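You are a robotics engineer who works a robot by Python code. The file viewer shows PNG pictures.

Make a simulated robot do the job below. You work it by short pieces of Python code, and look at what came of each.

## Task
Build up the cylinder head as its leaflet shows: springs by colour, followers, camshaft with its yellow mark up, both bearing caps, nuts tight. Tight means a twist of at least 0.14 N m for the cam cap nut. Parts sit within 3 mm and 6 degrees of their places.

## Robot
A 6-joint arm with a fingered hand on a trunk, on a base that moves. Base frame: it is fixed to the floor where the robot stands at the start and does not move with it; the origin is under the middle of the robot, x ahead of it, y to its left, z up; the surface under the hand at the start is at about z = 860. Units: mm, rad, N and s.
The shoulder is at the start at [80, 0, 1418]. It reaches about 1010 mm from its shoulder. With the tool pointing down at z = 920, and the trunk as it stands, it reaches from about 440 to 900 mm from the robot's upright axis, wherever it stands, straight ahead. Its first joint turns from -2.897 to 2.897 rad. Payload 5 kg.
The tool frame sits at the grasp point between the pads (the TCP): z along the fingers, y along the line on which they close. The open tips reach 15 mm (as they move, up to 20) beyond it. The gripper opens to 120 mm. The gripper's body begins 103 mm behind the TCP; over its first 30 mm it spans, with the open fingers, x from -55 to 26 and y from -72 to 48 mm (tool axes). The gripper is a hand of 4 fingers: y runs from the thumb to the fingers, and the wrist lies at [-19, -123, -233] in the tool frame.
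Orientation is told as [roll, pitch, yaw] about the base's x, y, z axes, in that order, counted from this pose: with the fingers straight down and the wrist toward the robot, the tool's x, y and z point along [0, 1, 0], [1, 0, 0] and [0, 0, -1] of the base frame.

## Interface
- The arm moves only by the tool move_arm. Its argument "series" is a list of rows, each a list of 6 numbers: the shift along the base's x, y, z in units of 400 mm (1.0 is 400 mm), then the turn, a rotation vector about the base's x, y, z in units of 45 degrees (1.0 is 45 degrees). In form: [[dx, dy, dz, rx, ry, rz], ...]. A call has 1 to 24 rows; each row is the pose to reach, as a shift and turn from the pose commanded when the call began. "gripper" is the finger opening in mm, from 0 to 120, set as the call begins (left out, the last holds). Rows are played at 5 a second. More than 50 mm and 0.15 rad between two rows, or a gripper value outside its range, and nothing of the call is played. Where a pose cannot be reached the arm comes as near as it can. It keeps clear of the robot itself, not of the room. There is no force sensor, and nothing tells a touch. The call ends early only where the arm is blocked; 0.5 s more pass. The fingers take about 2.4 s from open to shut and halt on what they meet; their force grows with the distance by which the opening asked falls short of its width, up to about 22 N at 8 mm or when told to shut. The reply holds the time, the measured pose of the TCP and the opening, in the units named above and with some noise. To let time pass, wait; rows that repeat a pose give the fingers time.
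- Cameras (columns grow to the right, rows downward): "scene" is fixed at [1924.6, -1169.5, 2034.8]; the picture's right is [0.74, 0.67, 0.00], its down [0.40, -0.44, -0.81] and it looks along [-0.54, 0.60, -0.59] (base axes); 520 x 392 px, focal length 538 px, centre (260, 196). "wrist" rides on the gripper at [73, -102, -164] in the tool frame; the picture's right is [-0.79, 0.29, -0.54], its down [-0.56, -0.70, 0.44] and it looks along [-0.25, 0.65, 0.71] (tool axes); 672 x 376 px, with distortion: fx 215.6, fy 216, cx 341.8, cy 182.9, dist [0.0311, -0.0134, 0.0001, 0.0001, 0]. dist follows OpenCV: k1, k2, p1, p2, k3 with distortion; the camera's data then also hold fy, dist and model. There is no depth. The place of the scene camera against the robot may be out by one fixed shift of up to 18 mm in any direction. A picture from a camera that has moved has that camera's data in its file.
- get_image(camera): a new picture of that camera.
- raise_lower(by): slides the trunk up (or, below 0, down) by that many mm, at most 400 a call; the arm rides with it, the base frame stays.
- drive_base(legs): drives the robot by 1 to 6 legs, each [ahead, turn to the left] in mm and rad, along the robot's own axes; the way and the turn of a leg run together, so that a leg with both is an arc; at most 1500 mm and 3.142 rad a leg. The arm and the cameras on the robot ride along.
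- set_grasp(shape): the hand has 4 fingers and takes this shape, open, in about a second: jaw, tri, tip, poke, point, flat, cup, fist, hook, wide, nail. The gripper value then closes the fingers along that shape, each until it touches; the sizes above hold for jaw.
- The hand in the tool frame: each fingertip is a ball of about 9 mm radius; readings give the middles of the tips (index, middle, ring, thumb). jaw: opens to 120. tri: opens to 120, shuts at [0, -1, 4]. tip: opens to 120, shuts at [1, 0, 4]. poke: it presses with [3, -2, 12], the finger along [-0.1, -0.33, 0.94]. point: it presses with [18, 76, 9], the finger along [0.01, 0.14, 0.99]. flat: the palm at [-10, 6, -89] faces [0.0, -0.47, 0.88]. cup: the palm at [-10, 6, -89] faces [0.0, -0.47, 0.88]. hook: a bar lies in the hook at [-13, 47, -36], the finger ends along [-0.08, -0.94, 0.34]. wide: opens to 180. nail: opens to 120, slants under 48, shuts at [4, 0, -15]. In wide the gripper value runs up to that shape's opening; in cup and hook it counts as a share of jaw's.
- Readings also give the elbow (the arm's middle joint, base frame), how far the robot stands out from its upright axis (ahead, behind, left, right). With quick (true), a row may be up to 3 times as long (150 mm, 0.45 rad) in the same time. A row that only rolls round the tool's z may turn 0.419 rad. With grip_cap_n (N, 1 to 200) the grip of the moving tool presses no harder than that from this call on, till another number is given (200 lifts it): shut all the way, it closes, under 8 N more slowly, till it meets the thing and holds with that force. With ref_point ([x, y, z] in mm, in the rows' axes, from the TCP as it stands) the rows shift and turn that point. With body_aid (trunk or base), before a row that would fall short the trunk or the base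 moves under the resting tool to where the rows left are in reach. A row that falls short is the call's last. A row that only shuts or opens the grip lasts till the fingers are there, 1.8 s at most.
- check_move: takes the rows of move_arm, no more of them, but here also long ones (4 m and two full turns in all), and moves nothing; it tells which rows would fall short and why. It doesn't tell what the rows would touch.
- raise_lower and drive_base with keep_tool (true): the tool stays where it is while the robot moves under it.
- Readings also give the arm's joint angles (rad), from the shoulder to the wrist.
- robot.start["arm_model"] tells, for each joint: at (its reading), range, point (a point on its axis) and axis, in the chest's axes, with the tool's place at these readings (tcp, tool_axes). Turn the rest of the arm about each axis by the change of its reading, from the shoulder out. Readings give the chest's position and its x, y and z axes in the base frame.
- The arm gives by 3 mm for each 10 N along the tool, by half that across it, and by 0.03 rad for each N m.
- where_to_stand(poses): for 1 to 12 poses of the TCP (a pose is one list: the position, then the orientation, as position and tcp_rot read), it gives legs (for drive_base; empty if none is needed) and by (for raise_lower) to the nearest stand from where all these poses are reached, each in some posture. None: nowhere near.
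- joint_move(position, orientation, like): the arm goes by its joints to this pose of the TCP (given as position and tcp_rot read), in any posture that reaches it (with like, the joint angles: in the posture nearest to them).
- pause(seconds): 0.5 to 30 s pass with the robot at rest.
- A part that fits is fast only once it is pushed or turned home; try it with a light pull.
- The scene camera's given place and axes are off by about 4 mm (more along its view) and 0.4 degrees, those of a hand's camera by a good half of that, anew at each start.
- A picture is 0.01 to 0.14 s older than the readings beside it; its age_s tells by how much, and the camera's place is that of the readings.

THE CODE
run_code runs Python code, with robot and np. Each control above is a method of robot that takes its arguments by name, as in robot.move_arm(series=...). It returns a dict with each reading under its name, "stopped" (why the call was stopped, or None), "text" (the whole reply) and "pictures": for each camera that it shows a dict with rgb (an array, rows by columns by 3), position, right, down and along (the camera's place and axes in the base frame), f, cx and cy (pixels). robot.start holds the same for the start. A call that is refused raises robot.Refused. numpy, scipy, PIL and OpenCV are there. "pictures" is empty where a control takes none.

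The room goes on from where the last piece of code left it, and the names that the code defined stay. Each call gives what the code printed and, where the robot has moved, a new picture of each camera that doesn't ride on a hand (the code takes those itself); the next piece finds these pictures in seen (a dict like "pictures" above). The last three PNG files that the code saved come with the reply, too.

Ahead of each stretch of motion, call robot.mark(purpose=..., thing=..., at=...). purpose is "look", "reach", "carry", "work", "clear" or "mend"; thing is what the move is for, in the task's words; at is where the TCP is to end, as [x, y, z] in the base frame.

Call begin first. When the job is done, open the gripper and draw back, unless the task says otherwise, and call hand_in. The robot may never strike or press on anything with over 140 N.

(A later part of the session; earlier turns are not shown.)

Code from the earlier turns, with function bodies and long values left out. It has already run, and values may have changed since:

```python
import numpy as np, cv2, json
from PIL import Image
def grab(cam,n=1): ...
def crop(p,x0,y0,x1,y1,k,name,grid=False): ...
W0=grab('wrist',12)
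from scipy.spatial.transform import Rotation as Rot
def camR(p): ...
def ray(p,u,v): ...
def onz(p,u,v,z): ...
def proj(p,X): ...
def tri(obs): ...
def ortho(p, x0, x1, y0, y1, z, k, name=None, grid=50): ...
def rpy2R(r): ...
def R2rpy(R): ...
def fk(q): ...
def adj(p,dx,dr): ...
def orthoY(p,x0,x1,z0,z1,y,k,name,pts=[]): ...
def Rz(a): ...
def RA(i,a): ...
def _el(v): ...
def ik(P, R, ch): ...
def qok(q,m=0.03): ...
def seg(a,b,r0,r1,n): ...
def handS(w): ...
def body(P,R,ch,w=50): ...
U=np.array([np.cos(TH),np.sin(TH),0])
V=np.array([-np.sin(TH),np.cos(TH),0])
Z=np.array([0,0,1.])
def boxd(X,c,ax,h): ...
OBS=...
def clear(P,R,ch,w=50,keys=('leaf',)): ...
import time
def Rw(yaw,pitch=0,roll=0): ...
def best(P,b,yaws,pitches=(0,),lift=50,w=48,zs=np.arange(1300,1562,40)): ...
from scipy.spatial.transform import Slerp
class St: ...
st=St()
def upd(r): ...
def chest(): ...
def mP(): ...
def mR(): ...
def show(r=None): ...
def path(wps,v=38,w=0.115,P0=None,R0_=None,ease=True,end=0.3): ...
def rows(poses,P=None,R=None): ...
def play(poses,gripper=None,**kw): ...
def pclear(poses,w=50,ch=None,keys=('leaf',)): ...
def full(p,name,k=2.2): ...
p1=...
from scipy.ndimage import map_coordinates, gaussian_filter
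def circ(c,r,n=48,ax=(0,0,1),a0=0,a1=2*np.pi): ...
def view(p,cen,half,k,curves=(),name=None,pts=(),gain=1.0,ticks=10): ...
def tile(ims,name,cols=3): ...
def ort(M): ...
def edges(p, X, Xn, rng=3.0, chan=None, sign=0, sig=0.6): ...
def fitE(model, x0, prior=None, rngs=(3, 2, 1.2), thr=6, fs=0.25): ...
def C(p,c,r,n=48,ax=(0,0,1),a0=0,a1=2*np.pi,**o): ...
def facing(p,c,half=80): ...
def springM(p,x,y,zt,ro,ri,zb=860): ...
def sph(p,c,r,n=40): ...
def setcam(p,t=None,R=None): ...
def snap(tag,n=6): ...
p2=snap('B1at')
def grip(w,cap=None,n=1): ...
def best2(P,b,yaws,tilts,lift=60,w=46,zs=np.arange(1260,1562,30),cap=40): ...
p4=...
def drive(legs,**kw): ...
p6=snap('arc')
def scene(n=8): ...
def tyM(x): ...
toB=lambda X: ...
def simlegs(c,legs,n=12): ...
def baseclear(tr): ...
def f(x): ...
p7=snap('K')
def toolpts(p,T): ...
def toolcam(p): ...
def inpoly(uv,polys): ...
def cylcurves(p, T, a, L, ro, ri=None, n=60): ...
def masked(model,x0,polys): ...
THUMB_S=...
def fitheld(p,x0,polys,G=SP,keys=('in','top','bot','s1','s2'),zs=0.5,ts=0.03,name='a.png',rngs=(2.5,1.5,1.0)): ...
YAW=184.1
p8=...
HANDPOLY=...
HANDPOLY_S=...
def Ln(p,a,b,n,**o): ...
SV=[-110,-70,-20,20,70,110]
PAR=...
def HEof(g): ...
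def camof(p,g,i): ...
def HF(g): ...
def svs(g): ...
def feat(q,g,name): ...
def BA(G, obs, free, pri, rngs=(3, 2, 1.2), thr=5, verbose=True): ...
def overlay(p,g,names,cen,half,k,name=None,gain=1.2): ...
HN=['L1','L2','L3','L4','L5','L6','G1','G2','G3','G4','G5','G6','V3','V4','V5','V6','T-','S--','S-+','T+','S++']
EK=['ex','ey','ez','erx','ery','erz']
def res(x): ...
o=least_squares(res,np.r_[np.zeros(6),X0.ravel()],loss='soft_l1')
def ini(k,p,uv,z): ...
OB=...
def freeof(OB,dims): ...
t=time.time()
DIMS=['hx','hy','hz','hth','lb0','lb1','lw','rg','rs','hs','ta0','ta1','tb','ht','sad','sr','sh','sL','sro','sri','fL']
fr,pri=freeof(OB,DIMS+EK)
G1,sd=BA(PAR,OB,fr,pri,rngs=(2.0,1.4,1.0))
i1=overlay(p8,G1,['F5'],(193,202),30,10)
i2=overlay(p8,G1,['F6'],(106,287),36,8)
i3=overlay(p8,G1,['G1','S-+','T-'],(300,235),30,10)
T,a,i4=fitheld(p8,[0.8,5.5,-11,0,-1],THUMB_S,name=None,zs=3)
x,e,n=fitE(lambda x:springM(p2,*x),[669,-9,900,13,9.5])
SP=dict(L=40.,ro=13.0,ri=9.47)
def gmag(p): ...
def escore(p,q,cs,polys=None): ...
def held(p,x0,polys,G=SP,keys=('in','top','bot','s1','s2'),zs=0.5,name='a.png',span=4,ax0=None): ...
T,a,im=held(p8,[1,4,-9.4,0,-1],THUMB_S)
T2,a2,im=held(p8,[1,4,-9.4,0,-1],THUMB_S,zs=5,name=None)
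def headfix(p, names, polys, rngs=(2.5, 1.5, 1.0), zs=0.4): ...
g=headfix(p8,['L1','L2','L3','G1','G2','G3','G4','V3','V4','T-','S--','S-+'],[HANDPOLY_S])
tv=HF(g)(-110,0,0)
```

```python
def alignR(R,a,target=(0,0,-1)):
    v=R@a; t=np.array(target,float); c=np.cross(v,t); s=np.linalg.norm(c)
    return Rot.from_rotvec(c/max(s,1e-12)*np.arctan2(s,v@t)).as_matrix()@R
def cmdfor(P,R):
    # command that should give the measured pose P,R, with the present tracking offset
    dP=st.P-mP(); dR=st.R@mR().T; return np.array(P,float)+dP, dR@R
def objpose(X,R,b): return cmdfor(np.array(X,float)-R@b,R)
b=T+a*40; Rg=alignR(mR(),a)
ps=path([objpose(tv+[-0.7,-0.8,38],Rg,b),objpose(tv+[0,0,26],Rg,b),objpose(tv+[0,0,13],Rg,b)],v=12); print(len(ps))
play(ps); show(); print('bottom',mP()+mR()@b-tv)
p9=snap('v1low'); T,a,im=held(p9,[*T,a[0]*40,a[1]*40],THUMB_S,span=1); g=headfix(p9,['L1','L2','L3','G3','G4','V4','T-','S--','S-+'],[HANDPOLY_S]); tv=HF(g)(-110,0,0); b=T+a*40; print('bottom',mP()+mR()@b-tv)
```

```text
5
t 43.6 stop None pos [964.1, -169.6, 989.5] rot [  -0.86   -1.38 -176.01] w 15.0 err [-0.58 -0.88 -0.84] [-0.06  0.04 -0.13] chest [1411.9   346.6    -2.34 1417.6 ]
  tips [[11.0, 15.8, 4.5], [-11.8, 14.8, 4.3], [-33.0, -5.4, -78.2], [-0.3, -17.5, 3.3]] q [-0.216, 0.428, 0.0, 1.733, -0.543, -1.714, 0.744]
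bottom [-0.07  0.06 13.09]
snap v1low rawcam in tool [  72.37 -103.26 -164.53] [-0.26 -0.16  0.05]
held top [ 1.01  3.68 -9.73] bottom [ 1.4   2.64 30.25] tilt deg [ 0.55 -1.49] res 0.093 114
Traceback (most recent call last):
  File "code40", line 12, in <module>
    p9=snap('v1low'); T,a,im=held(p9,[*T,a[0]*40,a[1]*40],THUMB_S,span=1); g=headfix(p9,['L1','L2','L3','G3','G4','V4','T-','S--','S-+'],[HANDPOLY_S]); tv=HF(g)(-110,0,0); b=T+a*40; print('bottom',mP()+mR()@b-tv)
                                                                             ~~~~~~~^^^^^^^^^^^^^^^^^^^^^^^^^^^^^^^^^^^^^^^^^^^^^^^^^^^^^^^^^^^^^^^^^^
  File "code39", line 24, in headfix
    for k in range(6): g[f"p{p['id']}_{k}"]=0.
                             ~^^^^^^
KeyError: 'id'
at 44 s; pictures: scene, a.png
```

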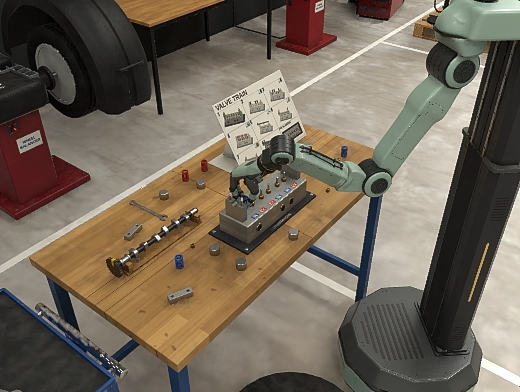

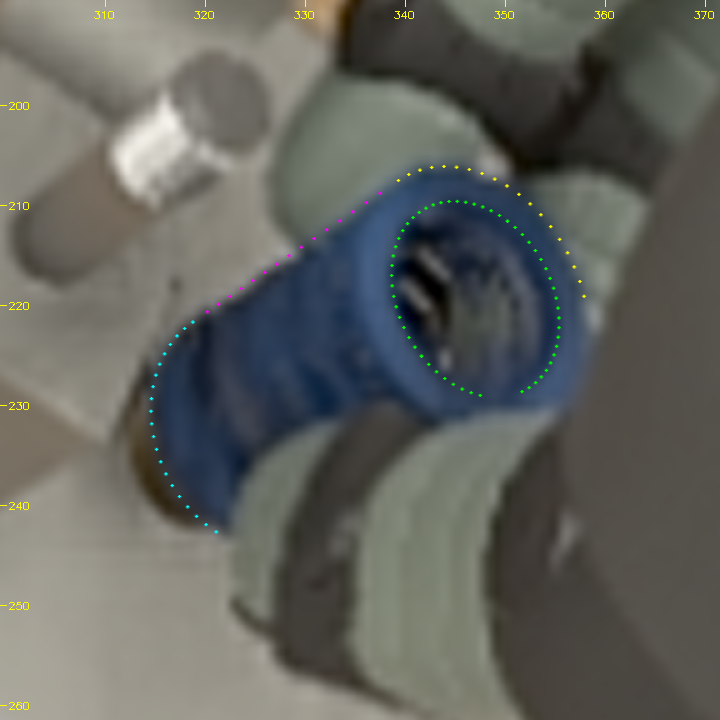

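```python
def snap(tag,n=6):
    p=grab('wrist',n); p['tag']=tag; p['P']=mP(); p['R']=mR(); p['tips']=st.last['fingertips']; p['cP']=st.P.copy(); p['cR']=st.R.copy(); p['q']=st.last['joint angles']; p['ch']=chest(); p['id']=len(st.pics); st.pics.append(p); setcam(p); return p
p9['id']=9
g=headfix(p9,['L1','L2','L3','G3','G4','V4','T-','S--','S-+'],[HANDPOLY_S]); tv2=HF(g)(-110,0,0); b=T+a*40; d=mP()+mR()@b-tv2; print('bottom',d)
if np.hypot(*d[:2])<0.7:
    tv=(tv+tv2)/2; Rg=mR()
    ps=path([objpose(tv+[0,0,0.3],Rg,b)],v=6); play(ps); show(); print('bottom',mP()+mR()@b-tv)
    p10=snap('v1down'); T1,a1,im=held(p10,[*T,a[0]*40,a[1]*40],THUMB_S,span=1,zs=5)
```

```text
res [('v1low', 161, 0.11)]
head [952.47, -61.43, 946.35, 4.01]
bottom [ 0.64  0.38 12.95]
at 44 s; pictures: none, as the robot has not moved
```

```python
tv=(tv+tv2)/2; Rg=mR()
ps=path([objpose(tv+[0,0,0.3],Rg,b)],v=6); play(ps); show(); print('bottom',mP()+mR()@b-tv)
p10=snap('v1down'); T1,a1,im=held(p10,[*T,a[0]*40,a[1]*40],THUMB_S,span=1,zs=5)
```

```text
t 44.9 stop None pos [963.7, -169.5, 977.7] rot [  -0.69   -1.38 -175.96] w 15.0 err [-0.6  -0.5   0.19] [-0.23  0.03 -0.06] chest [1411.9   346.7    -2.34 1417.6 ]
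  tips [[11.0, 15.8, 4.5], [-11.8, 14.8, 4.3], [-33.0, -5.4, -78.2], [-0.3, -17.5, 3.3]] q [-0.216, 0.415, 0.0, 1.714, -0.541, -1.688, 0.759]
bottom [-0.01  0.28  1.34]
held top [ 1.21  3.57 -9.88] bottom [ 0.59  2.64 30.11] tilt deg [-0.88 -1.34] res 0.099 105
at 45 s; pictures: scene, a.png
```

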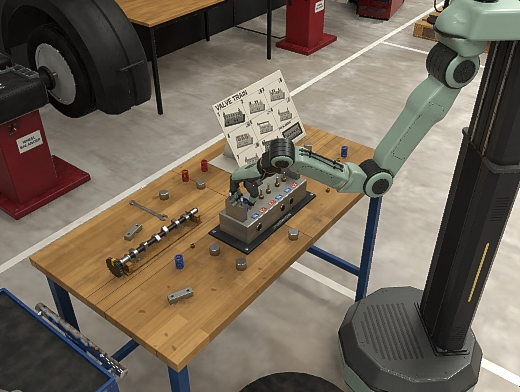

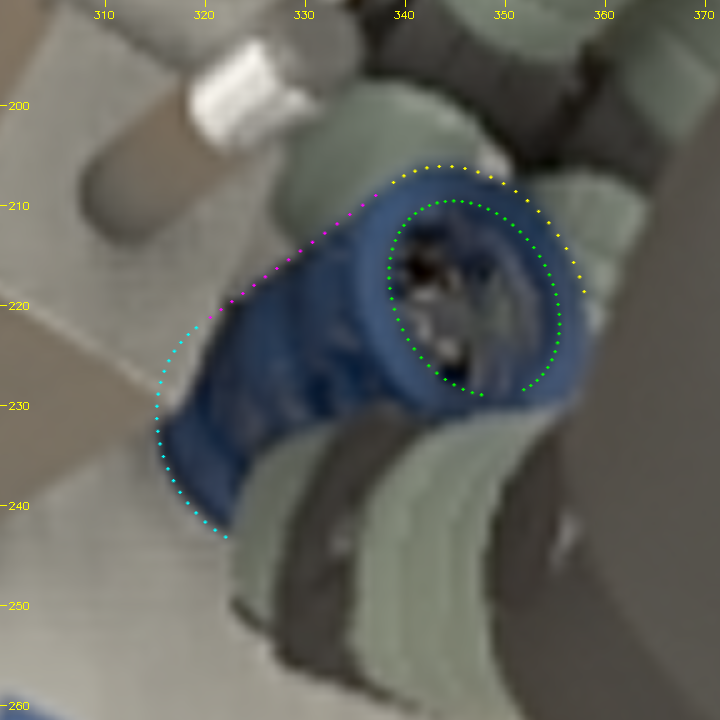

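```python
def trunk(by,**kw):
    z0=chest()[3]; r=upd(robot.raise_lower(by=float(by),**kw))
    if not kw.get('keep_tool'): st.P=st.P+[0,0,chest()[3]-z0]
    show(); return r
def shoulder(ch=None):
    c=ch or chest(); return np.array([c[0]+79.8*np.cos(c[2]),c[1]+79.8*np.sin(c[2])])
def radial(P,ch=None):
    d=np.array(P[:2])-shoulder(ch); return np.degrees(np.arctan2(d[1],d[0]))%360,np.linalg.norm(d)
def okpath(ps,w=50,ch=None,keys=('leaf',),quiet=False):
    ch=ch or chest(); qs=[ik(p,R,ch) for p,R in ps]; cl=pclear(ps,w,ch,keys)
    if not quiet: print('rows',len(ps),'clear',min(cl),'q4min',min(round(q[3],2) if q is not None else -9 for q in qs),'q6min',min(round(q[5],2) if q is not None else -9 for q in qs),'maxdq',max([np.abs(b-a).max().round(2) for a,b in zip(qs[:-1],qs[1:]) if a is not None and b is not None]+[0]))
    return min(cl)>5
def hold(): return [(st.P.copy(),st.R.copy())]
OBS['head']=(np.array([952.8,-61.1,903.]),[U,V,Z],np.array([61,166,43.]))
GC=np.array([0.8,1.8,0])   # grasp centre of a spring in the tool frame
B2=np.array([PAR['B2x'],PAR['B2y'],890.]); print(radial(B2))
Rb=Rw(radial(B2)[0]+9)
P0=st.P.copy()
ps=path([(P0+[0,0,45],None),(P0+[-2,-12,88],Rw(190)),(P0+[-12,-110,95],Rw(212)),(B2-Rb@GC+[0,0,150],Rb)])
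c=chest(); ch2=(*c[:3],c[3]-105)
print(okpath(ps,46),okpath([(B2-Rb@GC+[0,0,h],Rb) for h in (45,20,0)],46,ch2))
robot.mark(purpose='clear',thing='blue spring',at=[float(v) for v in P0+[0,0,60]])
grip(44); show(); p=snap('v1rel'); view(p,st.P,50,8,[],'a.png',gain=1.3);
```

```text
(np.float64(239.19421803468254), np.float64(838.0413116878328))
rows 14 clear 111 q4min 0.64 q6min -1.83 maxdq 0.19
rows 3 clear 168 q4min 0.49 q6min -1.09 maxdq 0.08
True True
t 46.5 stop None pos [963.9, -169.6, 977.9] rot [  -0.69   -1.38 -175.96] w 43.0 err [-0.4  -0.6   0.39] [-0.23  0.03 -0.06] chest [1411.9   346.6    -2.34 1417.6 ]
  tips [[12.2, 30.9, 5.3], [-12.3, 31.0, 4.1], [-32.3, -8.4, -66.6], [0.1, -32.7, 4.0]] q [-0.216, 0.415, 0.0, 1.714, -0.541, -1.688, 0.759]
at 47 s; pictures: scene, a.png
```

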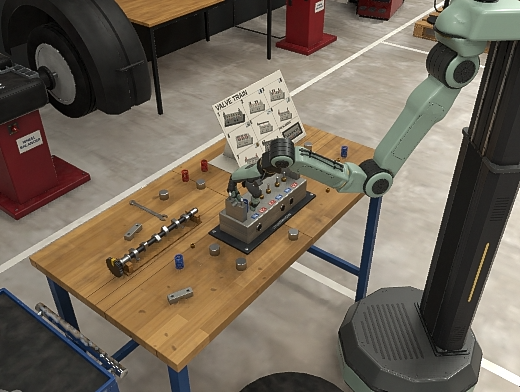

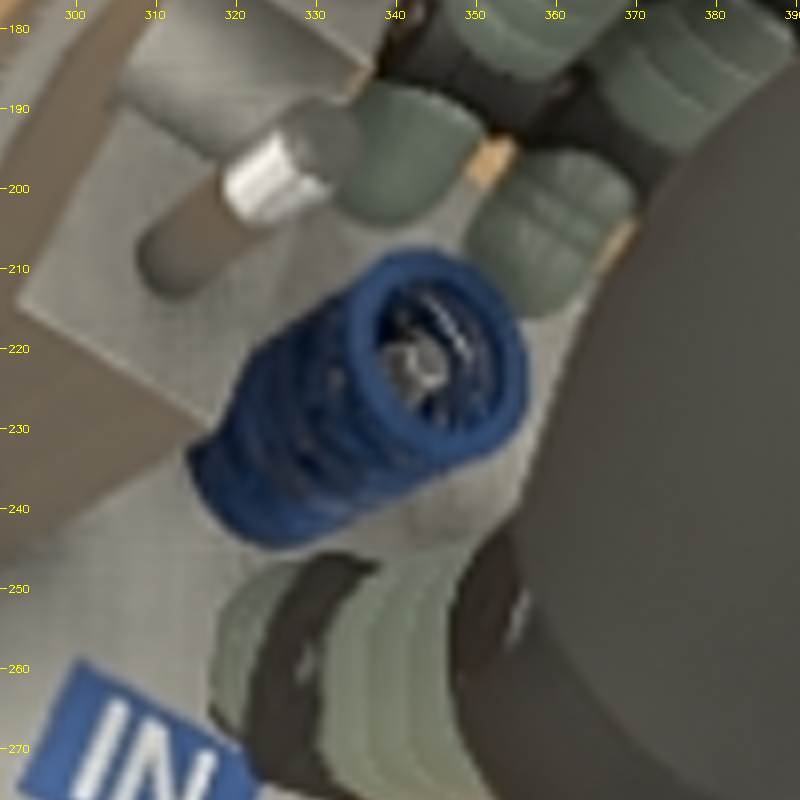

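```python
robot.mark(purpose='reach',thing='blue spring',at=[float(v) for v in B2])
play(ps,gripper=48); show(); trunk(-105)
p=snap('B2hover'); full(p,'b.png')
def findspring(p,xy,zb=860,polys=(),span=4,name='a.png'):
    best=(-1,None); keys=('in','top','bot','s1','s2'); cur=lambda x,y:cylcurves(p,[x,y,zb+SP['L']],[0,0,-1],SP['L'],SP['ro'],SP['ri'])
    for dx in np.arange(-span,span+.1,1):
        for dy in np.arange(-span,span+.1,1):
            cv=cur(xy[0]+dx,xy[1]+dy); s=escore(p,p,[cv[k] for k in keys]).mean()
            if s>best[0]: best=(s,(xy[0]+dx,xy[1]+dy))
    m=masked(lambda x:[(p,*cur(*x)[k],{}) for k in ('in','top','bot')],best[1],polys)
    x,e,n=fitE(m,best[1],rngs=(1.8,1.2)); view(p,[*x,zb+20],36,8,[c[1] for c in m(x)],name,gain=1.4); print('spring',x,'shift',x-np.array(xy[:2]),round(e,2),n); return x
xy=findspring(p,B2)
```

```text
t 49.7 stop None pos [928.8, -428.9, 1039.8] rot [   0.      0.06 -111.67] w 46.8 err [ 1.52 -0.29 -0.2 ] [ 0.05 -0.02  0.14] chest [1411.9   346.5    -2.34 1417.6 ]
  tips [[11.6, 33.7, 4.5], [-11.9, 33.2, 4.1], [-32.3, -8.4, -66.6], [0.0, -34.2, 4.4]] q [-0.175, 1.08, 0.0, 0.641, 0.145, -1.091, -0.239]
t 51.6 stop None pos [928.1, -429.0, 935.0] rot [  -0.06   -0.17 -111.84] w 46.8 err [ 0.82 -0.39 -1.6 ] [-0.14  0.12 -0.04] chest [1412.8   346.9    -2.34 1314.2 ]
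  tips [[11.6, 33.7, 4.5], [-11.9, 33.2, 4.1], [-32.3, -8.4, -66.6], [0.0, -34.2, 4.4]] q [-0.173, 1.077, 0.0, 0.644, 0.145, -1.089, -0.237]
spring [ 929.2  -430.98] shift [ 1.84 -0.4 ] 0.1 120
at 52 s; pictures: scene, b.png, a.png
```

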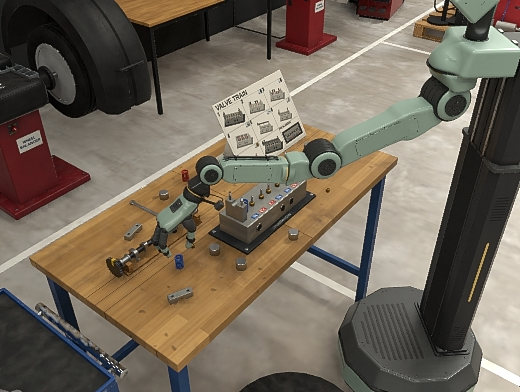

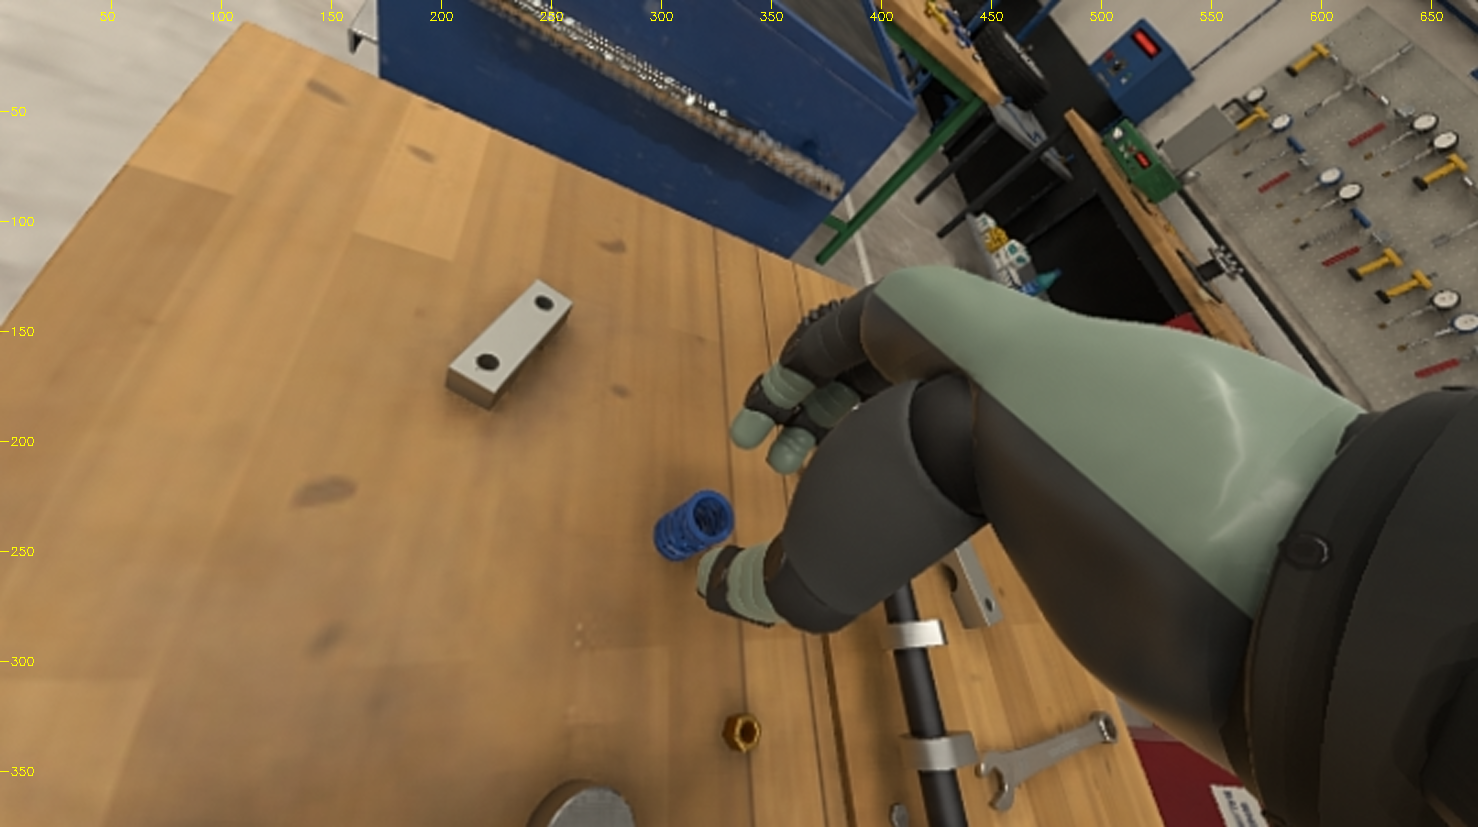

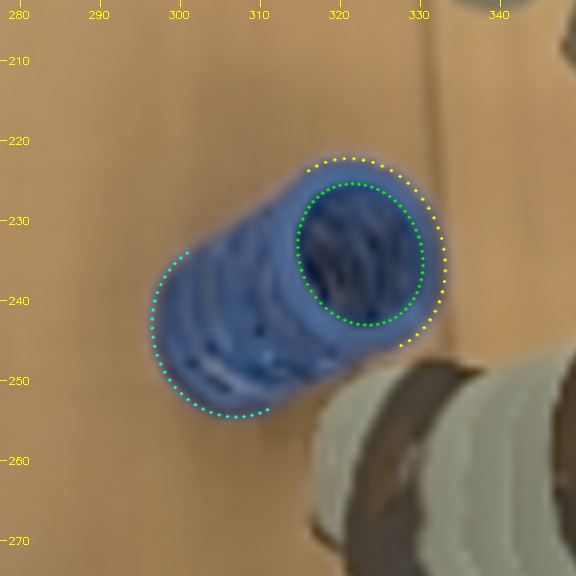

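```python
def descend(X,R,b,via=20,v=20):
    P1,R1=objpose(X,R,b); ps=path([(P1+[0,0,via],R1),(P1,R1)],v=v); 
    assert okpath(ps,46,quiet=True); return play(ps)
descend([*xy,890],mR(),GC); show()
grip(0,8); show()
robot.mark(purpose='carry',thing='blue spring',at=[955,-40,977])
trunk(104)
p=snap('B2held'); T,a,im=held(p,[1,2.5,-9.8,0,0],THUMB_S)
```

```text
t 53.0 stop None pos [929.4, -429.5, 888.8] rot [  -0.06   -0.06 -111.84] w 46.8 err [ 1.09 -0.88 -2.8 ] [-0.03  0.07 -0.04] chest [1412.6   346.6    -2.34 1314.2 ]
  tips [[11.6, 33.7, 4.5], [-11.9, 33.2, 4.1], [-32.3, -8.4, -66.6], [0.0, -34.2, 4.4]] q [-0.175, 1.084, 0.0, 0.496, 0.157, -0.949, -0.26]
t 54.7 stop None pos [929.4, -429.5, 888.9] rot [  -0.06   -0.06 -111.84] w 17.5 err [ 1.09 -0.88 -2.7 ] [-0.03  0.07 -0.04] chest [1412.7   346.7    -2.34 1314.2 ]
  tips [[11.9, 17.1, 5.1], [-11.5, 18.2, 3.7], [-33.0, -8.6, -66.9], [-0.1, -18.4, 2.8]] q [-0.175, 1.084, 0.0, 0.497, 0.157, -0.949, -0.26]
t 56.5 stop None pos [929.3, -429.5, 992.5] rot [  -0.06   -0.06 -111.84] w 16.7 err [ 0.99 -0.88 -0.4 ] [-0.03  0.07 -0.04] chest [1413.3   344.9    -2.34 1415.5 ]
  tips [[11.5, 16.8, 4.7], [-11.5, 18.2, 3.7], [-33.3, -5.2, -75.7], [0.0, -17.5, 3.6]] q [-0.175, 1.087, 0.0, 0.492, 0.157, -0.949, -0.26]
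held top [-1.43  3.   -9.86] bottom [-0.89  3.78 30.12] tilt deg [0.77 1.11] res 0.099 106
at 56 s; pictures: scene, a.png
```

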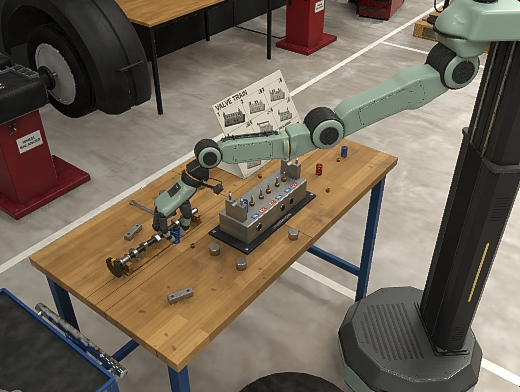

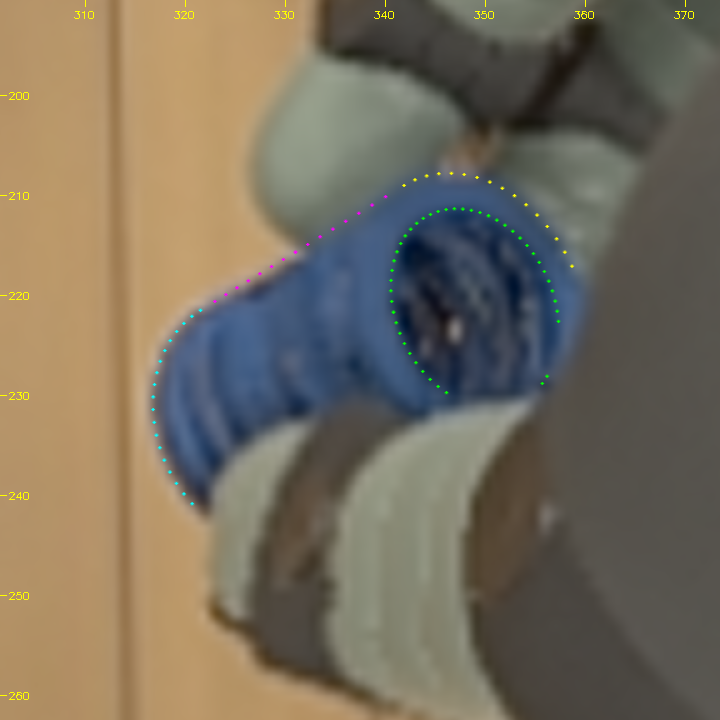

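```python
T,a,im=held(p,[0,2.5,-11.1,0,0],THUMB_S,name=None); T_,a_,_=held(p,[0,2.5,-11.1,0,0],THUMB_S,zs=5,name=None)
HG=dict(PAR); HG.update(hx=952.75,hy=-61.3,hz=946.1,hth=4.0)
def valve(i,g=None): return HF(g or HG)(SV[i-1],0,0)
def arcpath(P1,R1,ztop,up=35,down=30,v=40,mid=None,R0f=0.0):
    # rise, cross at ztop, come down on P1
    P0=st.P.copy(); P1=np.array(P1,float); d=P1-P0; d[2]=0; L=np.linalg.norm(d); sl=Slerp([0,1],Rot.from_matrix([st.R,R1])); w=[]
    f0=min(0.3,45/max(L,1)); 
    if ztop-P0[2]>up+10: w.append((P0+[0,0,up],st.R))
    w.append((np.r_[(P0+d*f0)[:2],max(ztop,P0[2])],sl(f0).as_matrix()))
    if mid is not None: w.append((np.array(mid,float),sl(0.5).as_matrix()))
    w.append((np.r_[(P0+d*(1-f0))[:2],max(ztop,P1[2])],sl(1-f0*0.7).as_matrix()))
    if ztop-P1[2]>down+10: w.append((P1+[0,0,down],R1))
    w.append((P1,R1)); return path(w,v=v)
b=T+a*40; Rg=alignR(Rw(YAW),a); P1,R1=objpose(valve(4)+[0,0,46],Rg,b)
ps=path([(st.P+[0,60,60],Rw(240)),((940,-270,1088),Rw(226)),((950,-120,1082),Rw(196)),(P1+[0,-6,20],R1),(P1,R1)])
if okpath(ps,20):
    play(ps); show(); p=snap('v4hover'); full(p,'b.png')
    T,a,im=held(p,[*T,a[0]*40,a[1]*40],THUMB_S,span=2)
```

```text
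held top [ -1.02   2.25 -10.88] bottom [-0.6   3.23 29.1 ] tilt deg [0.61 1.4 ] res 0.106 102
held top [ -1.29   2.74 -10.22] bottom [-0.79  3.58 29.77] tilt deg [0.72 1.21] res 0.106 102
rows 15 clear 97 q4min 0.65 q6min -1.94 maxdq 0.22
t 59.8 stop None pos [954.1, -41.3, 1021.3] rot [  -0.74    1.38 -175.67] w 16.6 err [ 1.16 -0.1  -0.36] [0.1  0.11 0.21] chest [1413.6   345.2    -2.34 1415.5 ]
  tips [[12.1, 16.6, 4.9], [-11.5, 18.2, 3.7], [-33.1, -5.1, -77.0], [0.0, -17.5, 3.6]] q [-0.009, 0.297, 0.0, 2.084, -0.429, -1.871, 0.496]
held top [ -0.92   2.88 -10.66] bottom [-1.31  3.03 29.34] tilt deg [-0.56  0.22] res 0.1 104
at 60 s; pictures: scene, b.png, a.png
```

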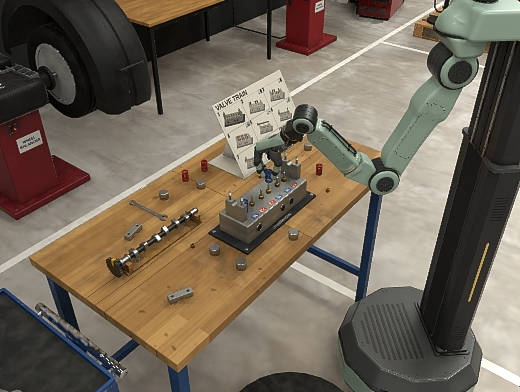

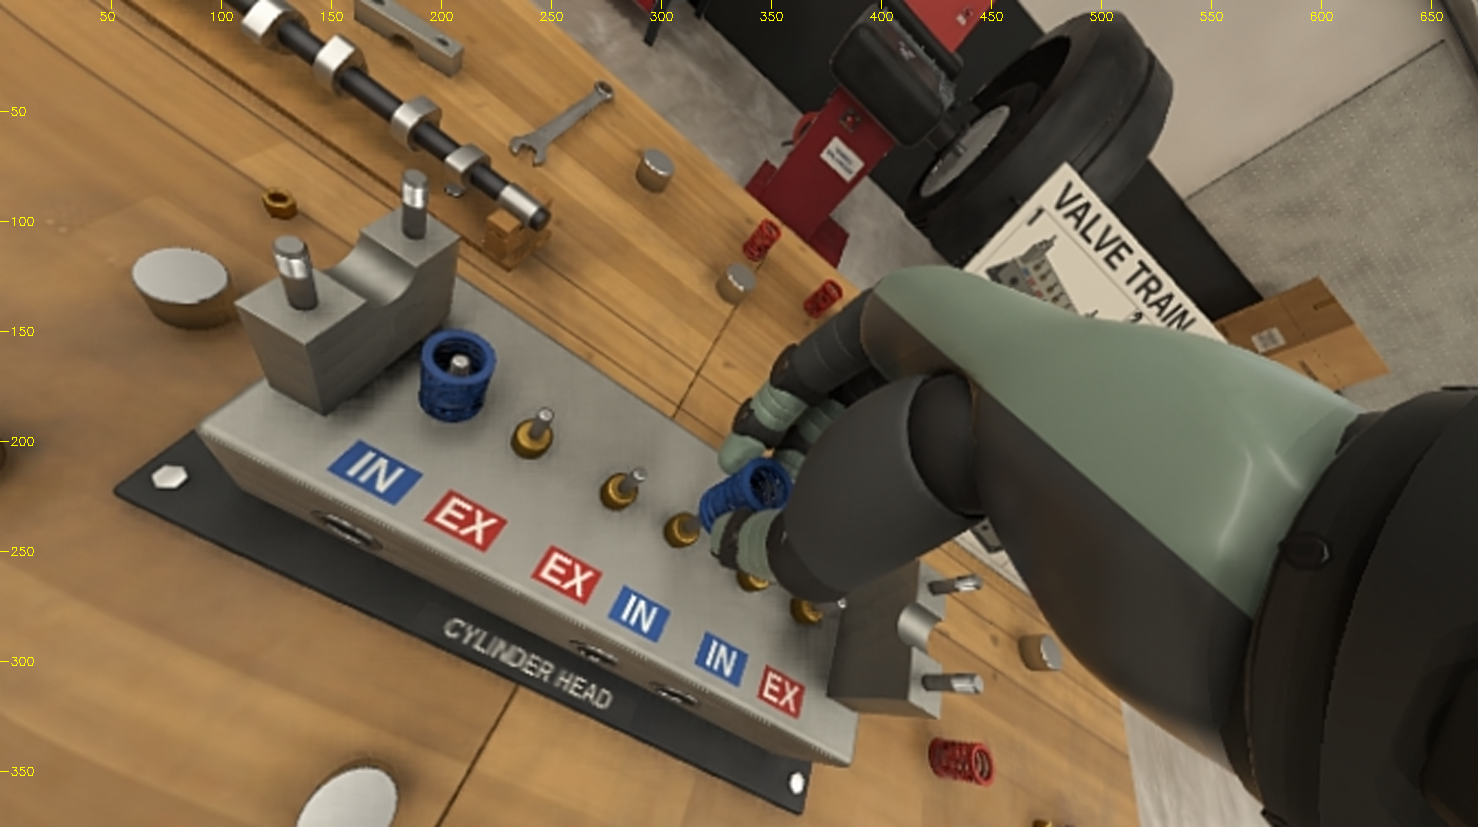

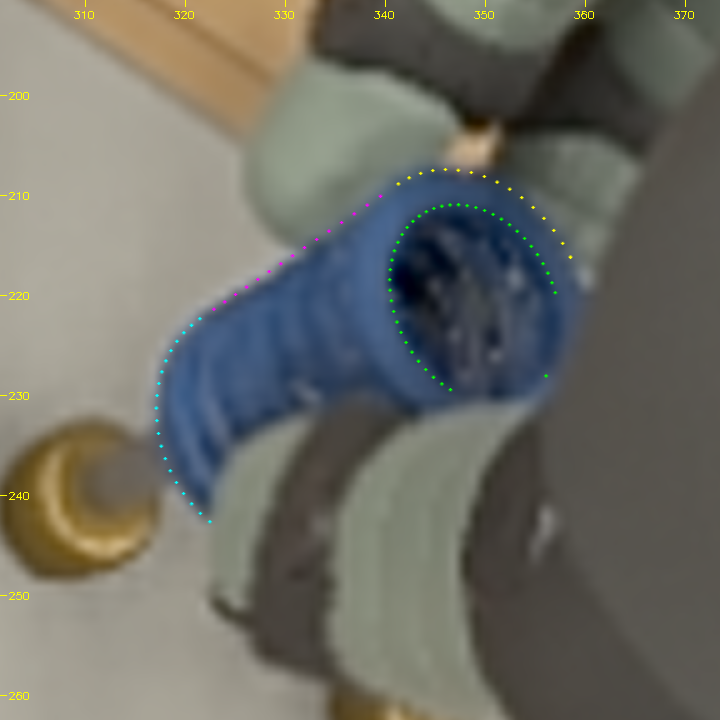

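```python
def seat(i,T,a,L,names,polys,pre=13,end=0.0,G=SP,hpolys=None,keys=('in','top','bot','s1','s2'),p=None,check=True):
    p=p or st.pics[-1]; g=headfix(p,names,polys); tv=valve(i,g); b=T+a*L; Rg=alignR(mR(),a); d=mP()+mR()@b-tv; print('off at hover',d)
    ps=path([objpose(tv+[0,0,(d[2]+pre)/2],Rg,b),objpose(tv+[0,0,pre],Rg,b)],v=12); play(ps)
    d=mP()+mR()@b-tv; print('off at pre',d)
    return tv,b
def finish(tv,b,end=0.0,pre=None,v=6):
    d=mP()+mR()@b-tv; R=mR(); w=[]
    if np.hypot(*d[:2])>0.35: w.append(objpose(tv+[0,0,d[2]-2],R,b))
    w.append(objpose(tv+[0,0,end],R,b)); play(path(w,v=v)); show(); print('off at end',mP()+mR()@b-tv)
tv,b=seat(4,T,a,40,['L1','L2','L3','L4','L5','L6','G2','G3','G4','V2','V3','T-','S--','S-+','S++'],[HANDPOLY_S])
p=snap('v4low'); g=headfix(p,['L1','L2','L3','L4','L5','G2','G3','V2','V3','T-','S--','S-+'],[HANDPOLY_S]); print(valve(4,g)-tv); tv=(tv+valve(4,g))/2
finish(tv,b,-0.3); p=snap('v4down'); T1,a1,im=held(p,[*T,a[0]*40,a[1]*40],THUMB_S,span=1,zs=5)
```

```text
res [('v4hover', 298, 0.13)]
head [953.22, -61.66, 945.48, 3.95]
off at hover [-0.19  1.92 46.44]
off at pre [ 0.07  1.06 13.95]
res [('v4low', 244, 0.18)]
head [952.5, -60.69, 945.89, 3.84]
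[-0.68  0.98  0.41]
t 62.6 stop None pos [952.9, -42.7, 973.9] rot [   0.69    0.34 -175.78] w 16.6 err [-0.36  0.28 -0.26] [-0.01 -0.02  0.07] chest [1413.5   345.3    -2.34 1415.5 ]
  tips [[12.1, 16.6, 4.9], [-11.5, 18.2, 3.7], [-33.1, -5.1, -77.0], [0.0, -17.5, 3.6]] q [-0.009, 0.211, 0.0, 2.032, -0.41, -1.723, 0.571]
off at end [-1.52 -0.73 -1.15]
held top [ -0.71   2.83 -10.89] bottom [-1.42  2.9  29.11] tilt deg [-1.03  0.11] res 0.097 102
at 63 s; pictures: scene, a.png
```

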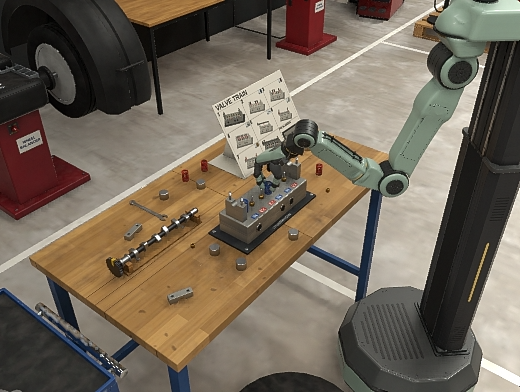

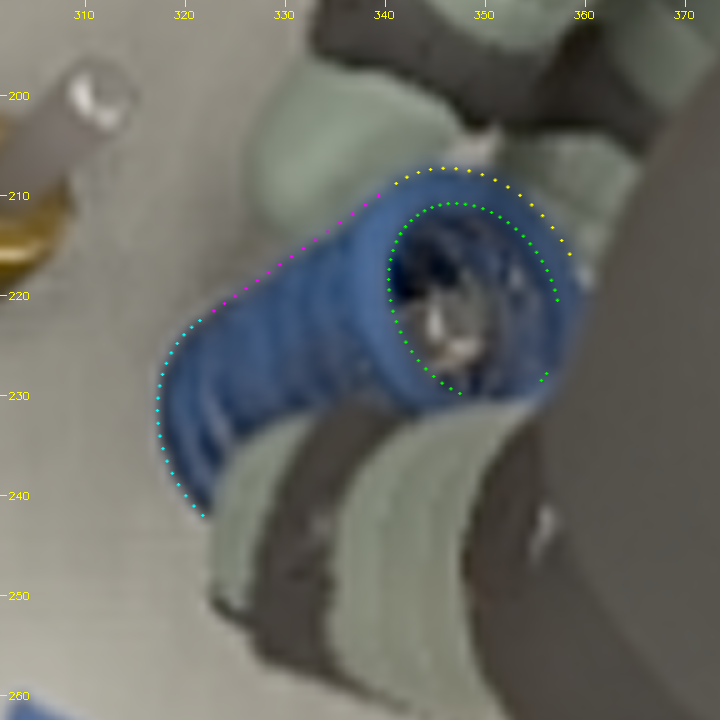

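```python
g=headfix(p,['L1','L2','L3','L4','G2','G3','V2','V3','T-','S--','S-+'],[HANDPOLY_S],zs=1.0); print('true off',mP()+mR()@(T1+a1*40)-valve(4,g))
robot.mark(purpose='clear',thing='blue spring',at=[float(v) for v in st.P+[0,0,60]])
grip(44); p=snap('v4rel'); view(p,st.P,50,8,[],'a.png',gain=1.3);
B3=np.array([PAR['B3x'],PAR['B3y'],890.]); print(radial(B3))
for yw in (150,160,170,184,200):
    Rb=Rw(yw); P0=st.P.copy()
    ps=path([(P0+[0,0,45],None),(P0+[-12,25,88],None),((925,110,1062),Rw((184+yw)/2)),((930,330,1000),Rb),(B3-Rb@GC+[0,-8,60],Rb),(B3-Rb@GC+[0,0,42],Rb)]); print(yw,okpath(ps,48),pclear(ps,48))
```

```text
res [('v4down', 218, 0.19)]
head [951.59, -61.23, 945.08, 3.89]
true off [-0.14 -0.55 -0.32]
(np.float64(159.71849067498687), np.float64(449.6049423733401))
rows 18 clear -999 q4min 2.05 q6min -2.02 maxdq 0.11
150 False [88, 93, 100, 100, 97, -999, -999, -999, -999, -999, 68, 62, 57, 54, 51, 49, 47, 47]
rows 18 clear -999 q4min 2.05 q6min -2.0 maxdq 0.11
160 False [88, 93, 100, 100, 96, -999, -999, -999, -999, 71, 65, 60, 55, 52, 50, 48, 47, 47]
rows 18 clear 47 q4min 2.05 q6min -1.98 maxdq 0.11
170 True [88, 93, 100, 100, 96, 92, 87, 82, 76, 69, 63, 58, 54, 52, 50, 48, 47, 47]
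rows 18 clear 47 q4min 2.05 q6min -1.96 maxdq 0.11
184 True [88, 93, 100, 100, 95, 90, 86, 80, 74, 68, 62, 57, 54, 52, 50, 49, 48, 47]
rows 18 clear 48 q4min 2.05 q6min -1.95 maxdq 0.12
200 True [88, 93, 100, 100, 95, 89, 84, 79, 73, 67, 62, 58, 55, 53, 51, 49, 48, 48]
at 64 s; pictures: scene, a.png
```

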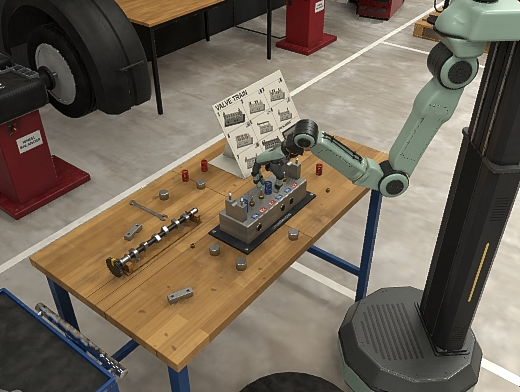

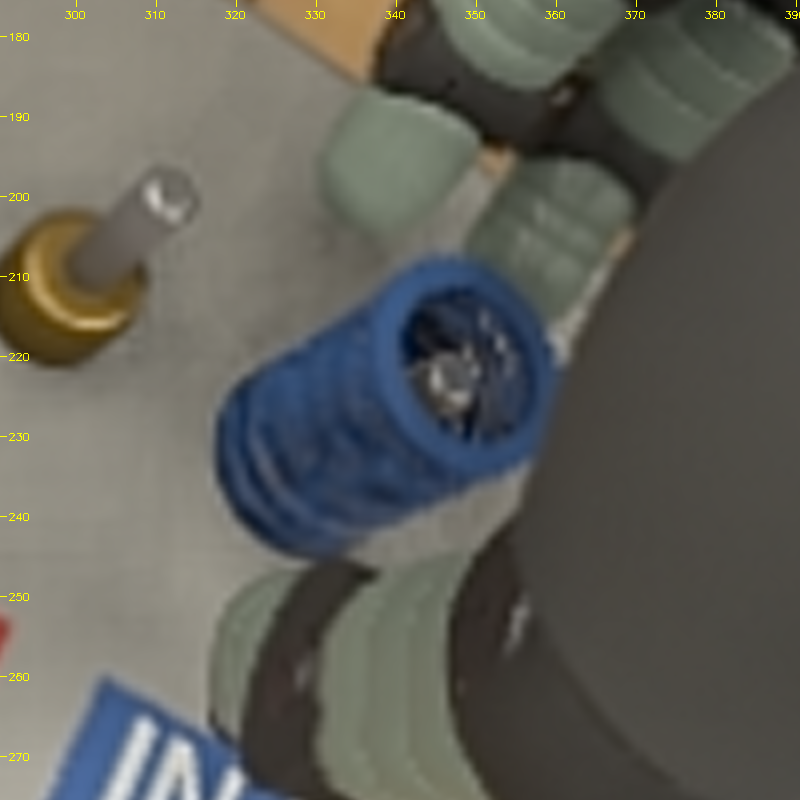

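```python
Rb=Rw(186); P0=st.P.copy()
ps=path([(P0+[0,0,45],None),(P0+[-12,25,88],None),((925,110,1064),Rw(185)),((930,330,1000),Rb),(B3-Rb@GC+[0,-8,62],Rb),(B3-Rb@GC+[0,0,42],Rb)])
robot.mark(purpose='reach',thing='blue spring',at=[float(v) for v in B3])
if okpath(ps,48):
    play(ps,gripper=48); show(); p=snap('B3hover'); full(p,'b.png'); xy=findspring(p,B3)
```

```text
rows 18 clear 48 q4min 2.05 q6min -1.96 maxdq 0.11
t 68.2 stop None pos [936.9, 443.9, 932.2] rot [   0.06    0.   -174.01] w 45.6 err [-1.23 -0.75  0.2 ] [-0.06 -0.01 -0.01] chest [1413.6   345.4    -2.34 1415.5 ]
  tips [[10.7, 33.6, 5.2], [-10.9, 32.8, 5.3], [-33.2, -7.8, -66.3], [0.9, -34.0, 4.9]] q [1.363, 0.024, 0.0, 2.131, 0.382, -1.618, -0.539]
spring [935.24 444.31] shift [-1.18  0.64] 0.1 117
at 68 s; pictures: scene, b.png, a.png
```

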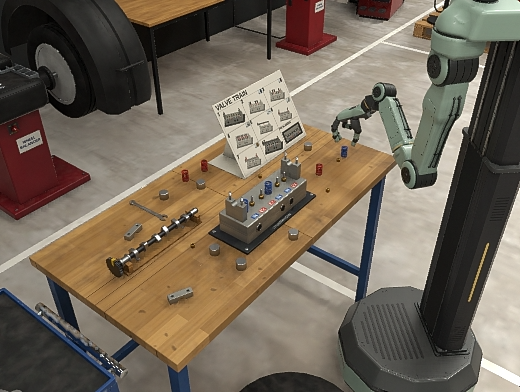

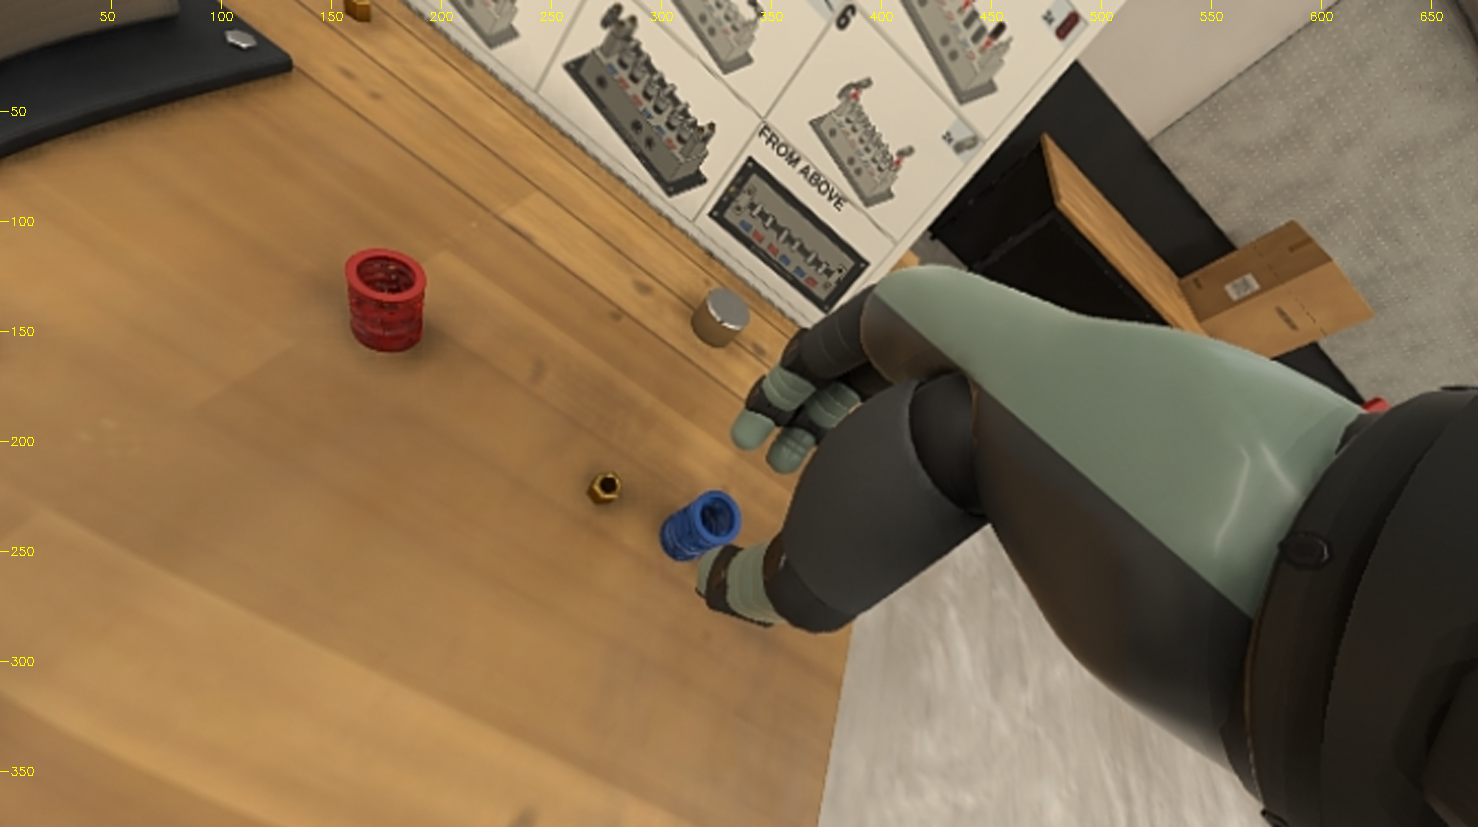

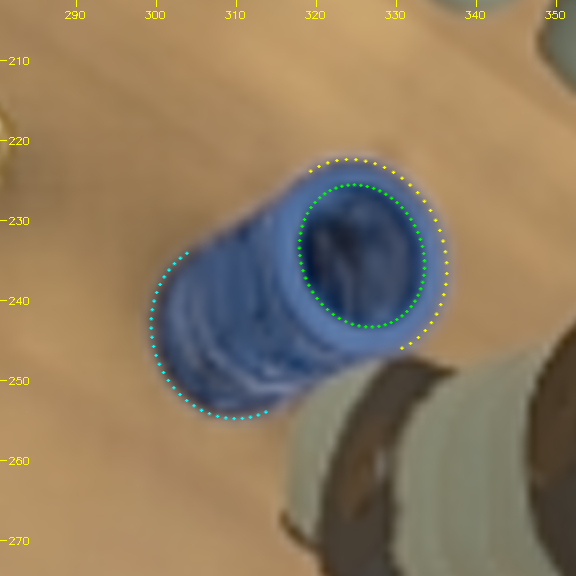

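```python
def rectleaf(p,name,k=3.5):
    o=np.array([757.,48,869]); ev=V; eu=np.array([606.,37,1127.5])-o; eu-=ev*(eu@ev); eu/=np.linalg.norm(eu)
    aa,bb=np.meshgrid(np.arange(-5,430,1/k),np.arange(305,-5,-1/k)); P=o+aa.reshape(-1,1)*ev+bb.reshape(-1,1)*eu
    uv=proj(p,P).reshape(aa.shape+(2,)).astype(np.float32); Image.fromarray(cv2.remap(p['rgb'],uv[...,0],uv[...,1],cv2.INTER_CUBIC)).save(name)
rectleaf(p,'c.png')
GC=np.array([0.0,2.0,0])
descend([*xy,890],mR(),GC); show(); zg=mP()[2]
grip(0,8); show(); p=snap('B3held'); T,a,im=held(p,[0,2.5,zg-900,0,0],THUMB_S,name=None)
b=T+a*40; Rg=alignR(Rw(YAW),a); P1,R1=objpose(valve(5)+[0,0,46],Rg,b); P0=st.P.copy()
ps=path([(P0+[0,0,40],None),((915,330,1020),Rw(186)),((900,130,1078),Rw(186)),((922,45,1074),R1),(P1+[-3,3,22],R1),(P1,R1)])
robot.mark(purpose='carry',thing='blue spring',at=[float(P1[0]),float(P1[1]),976])
if okpath(ps,20):
    play(ps); show(); p=snap('v5hover'); full(p,'b.png')
    T,a,im=held(p,[*T,a[0]*40,a[1]*40],THUMB_S,span=2)
```

```text
t 69.5 stop None pos [938.6, 445.0, 890.1] rot [   0.06    0.   -174.12] w 45.6 err [ 0.15 -0.27  0.3 ] [-0.06 -0.01 -0.12] chest [1412.    347.8    -2.34 1415.9 ]
  tips [[10.7, 33.6, 5.2], [-10.9, 32.8, 5.3], [-33.2, -7.8, -66.3], [0.9, -34.0, 4.9]] q [1.367, -0.021, 0.0, 2.047, 0.382, -1.499, -0.588]
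t 71.0 stop None pos [938.5, 444.9, 890.2] rot [  -0.06    0.   -174.01] w 17.4 err [ 0.05 -0.37  0.4 ] [ 0.06  0.01 -0.01] chest [1412.    347.8    -2.34 1415.9 ]
  tips [[11.8, 14.7, 4.7], [-11.4, 17.4, 6.1], [-33.2, -7.8, -66.3], [0.1, -22.5, 4.1]] q [1.367, -0.021, 0.0, 2.049, 0.382, -1.497, -0.588]
held top [-1.44 -0.21 -9.35] bottom [-0.8  -1.05 30.63] tilt deg [ 0.91 -1.21] res 0.109 103
rows 17 clear -999 q4min 2.08 q6min -1.98 maxdq 0.11
at 71 s; pictures: scene, c.png
```

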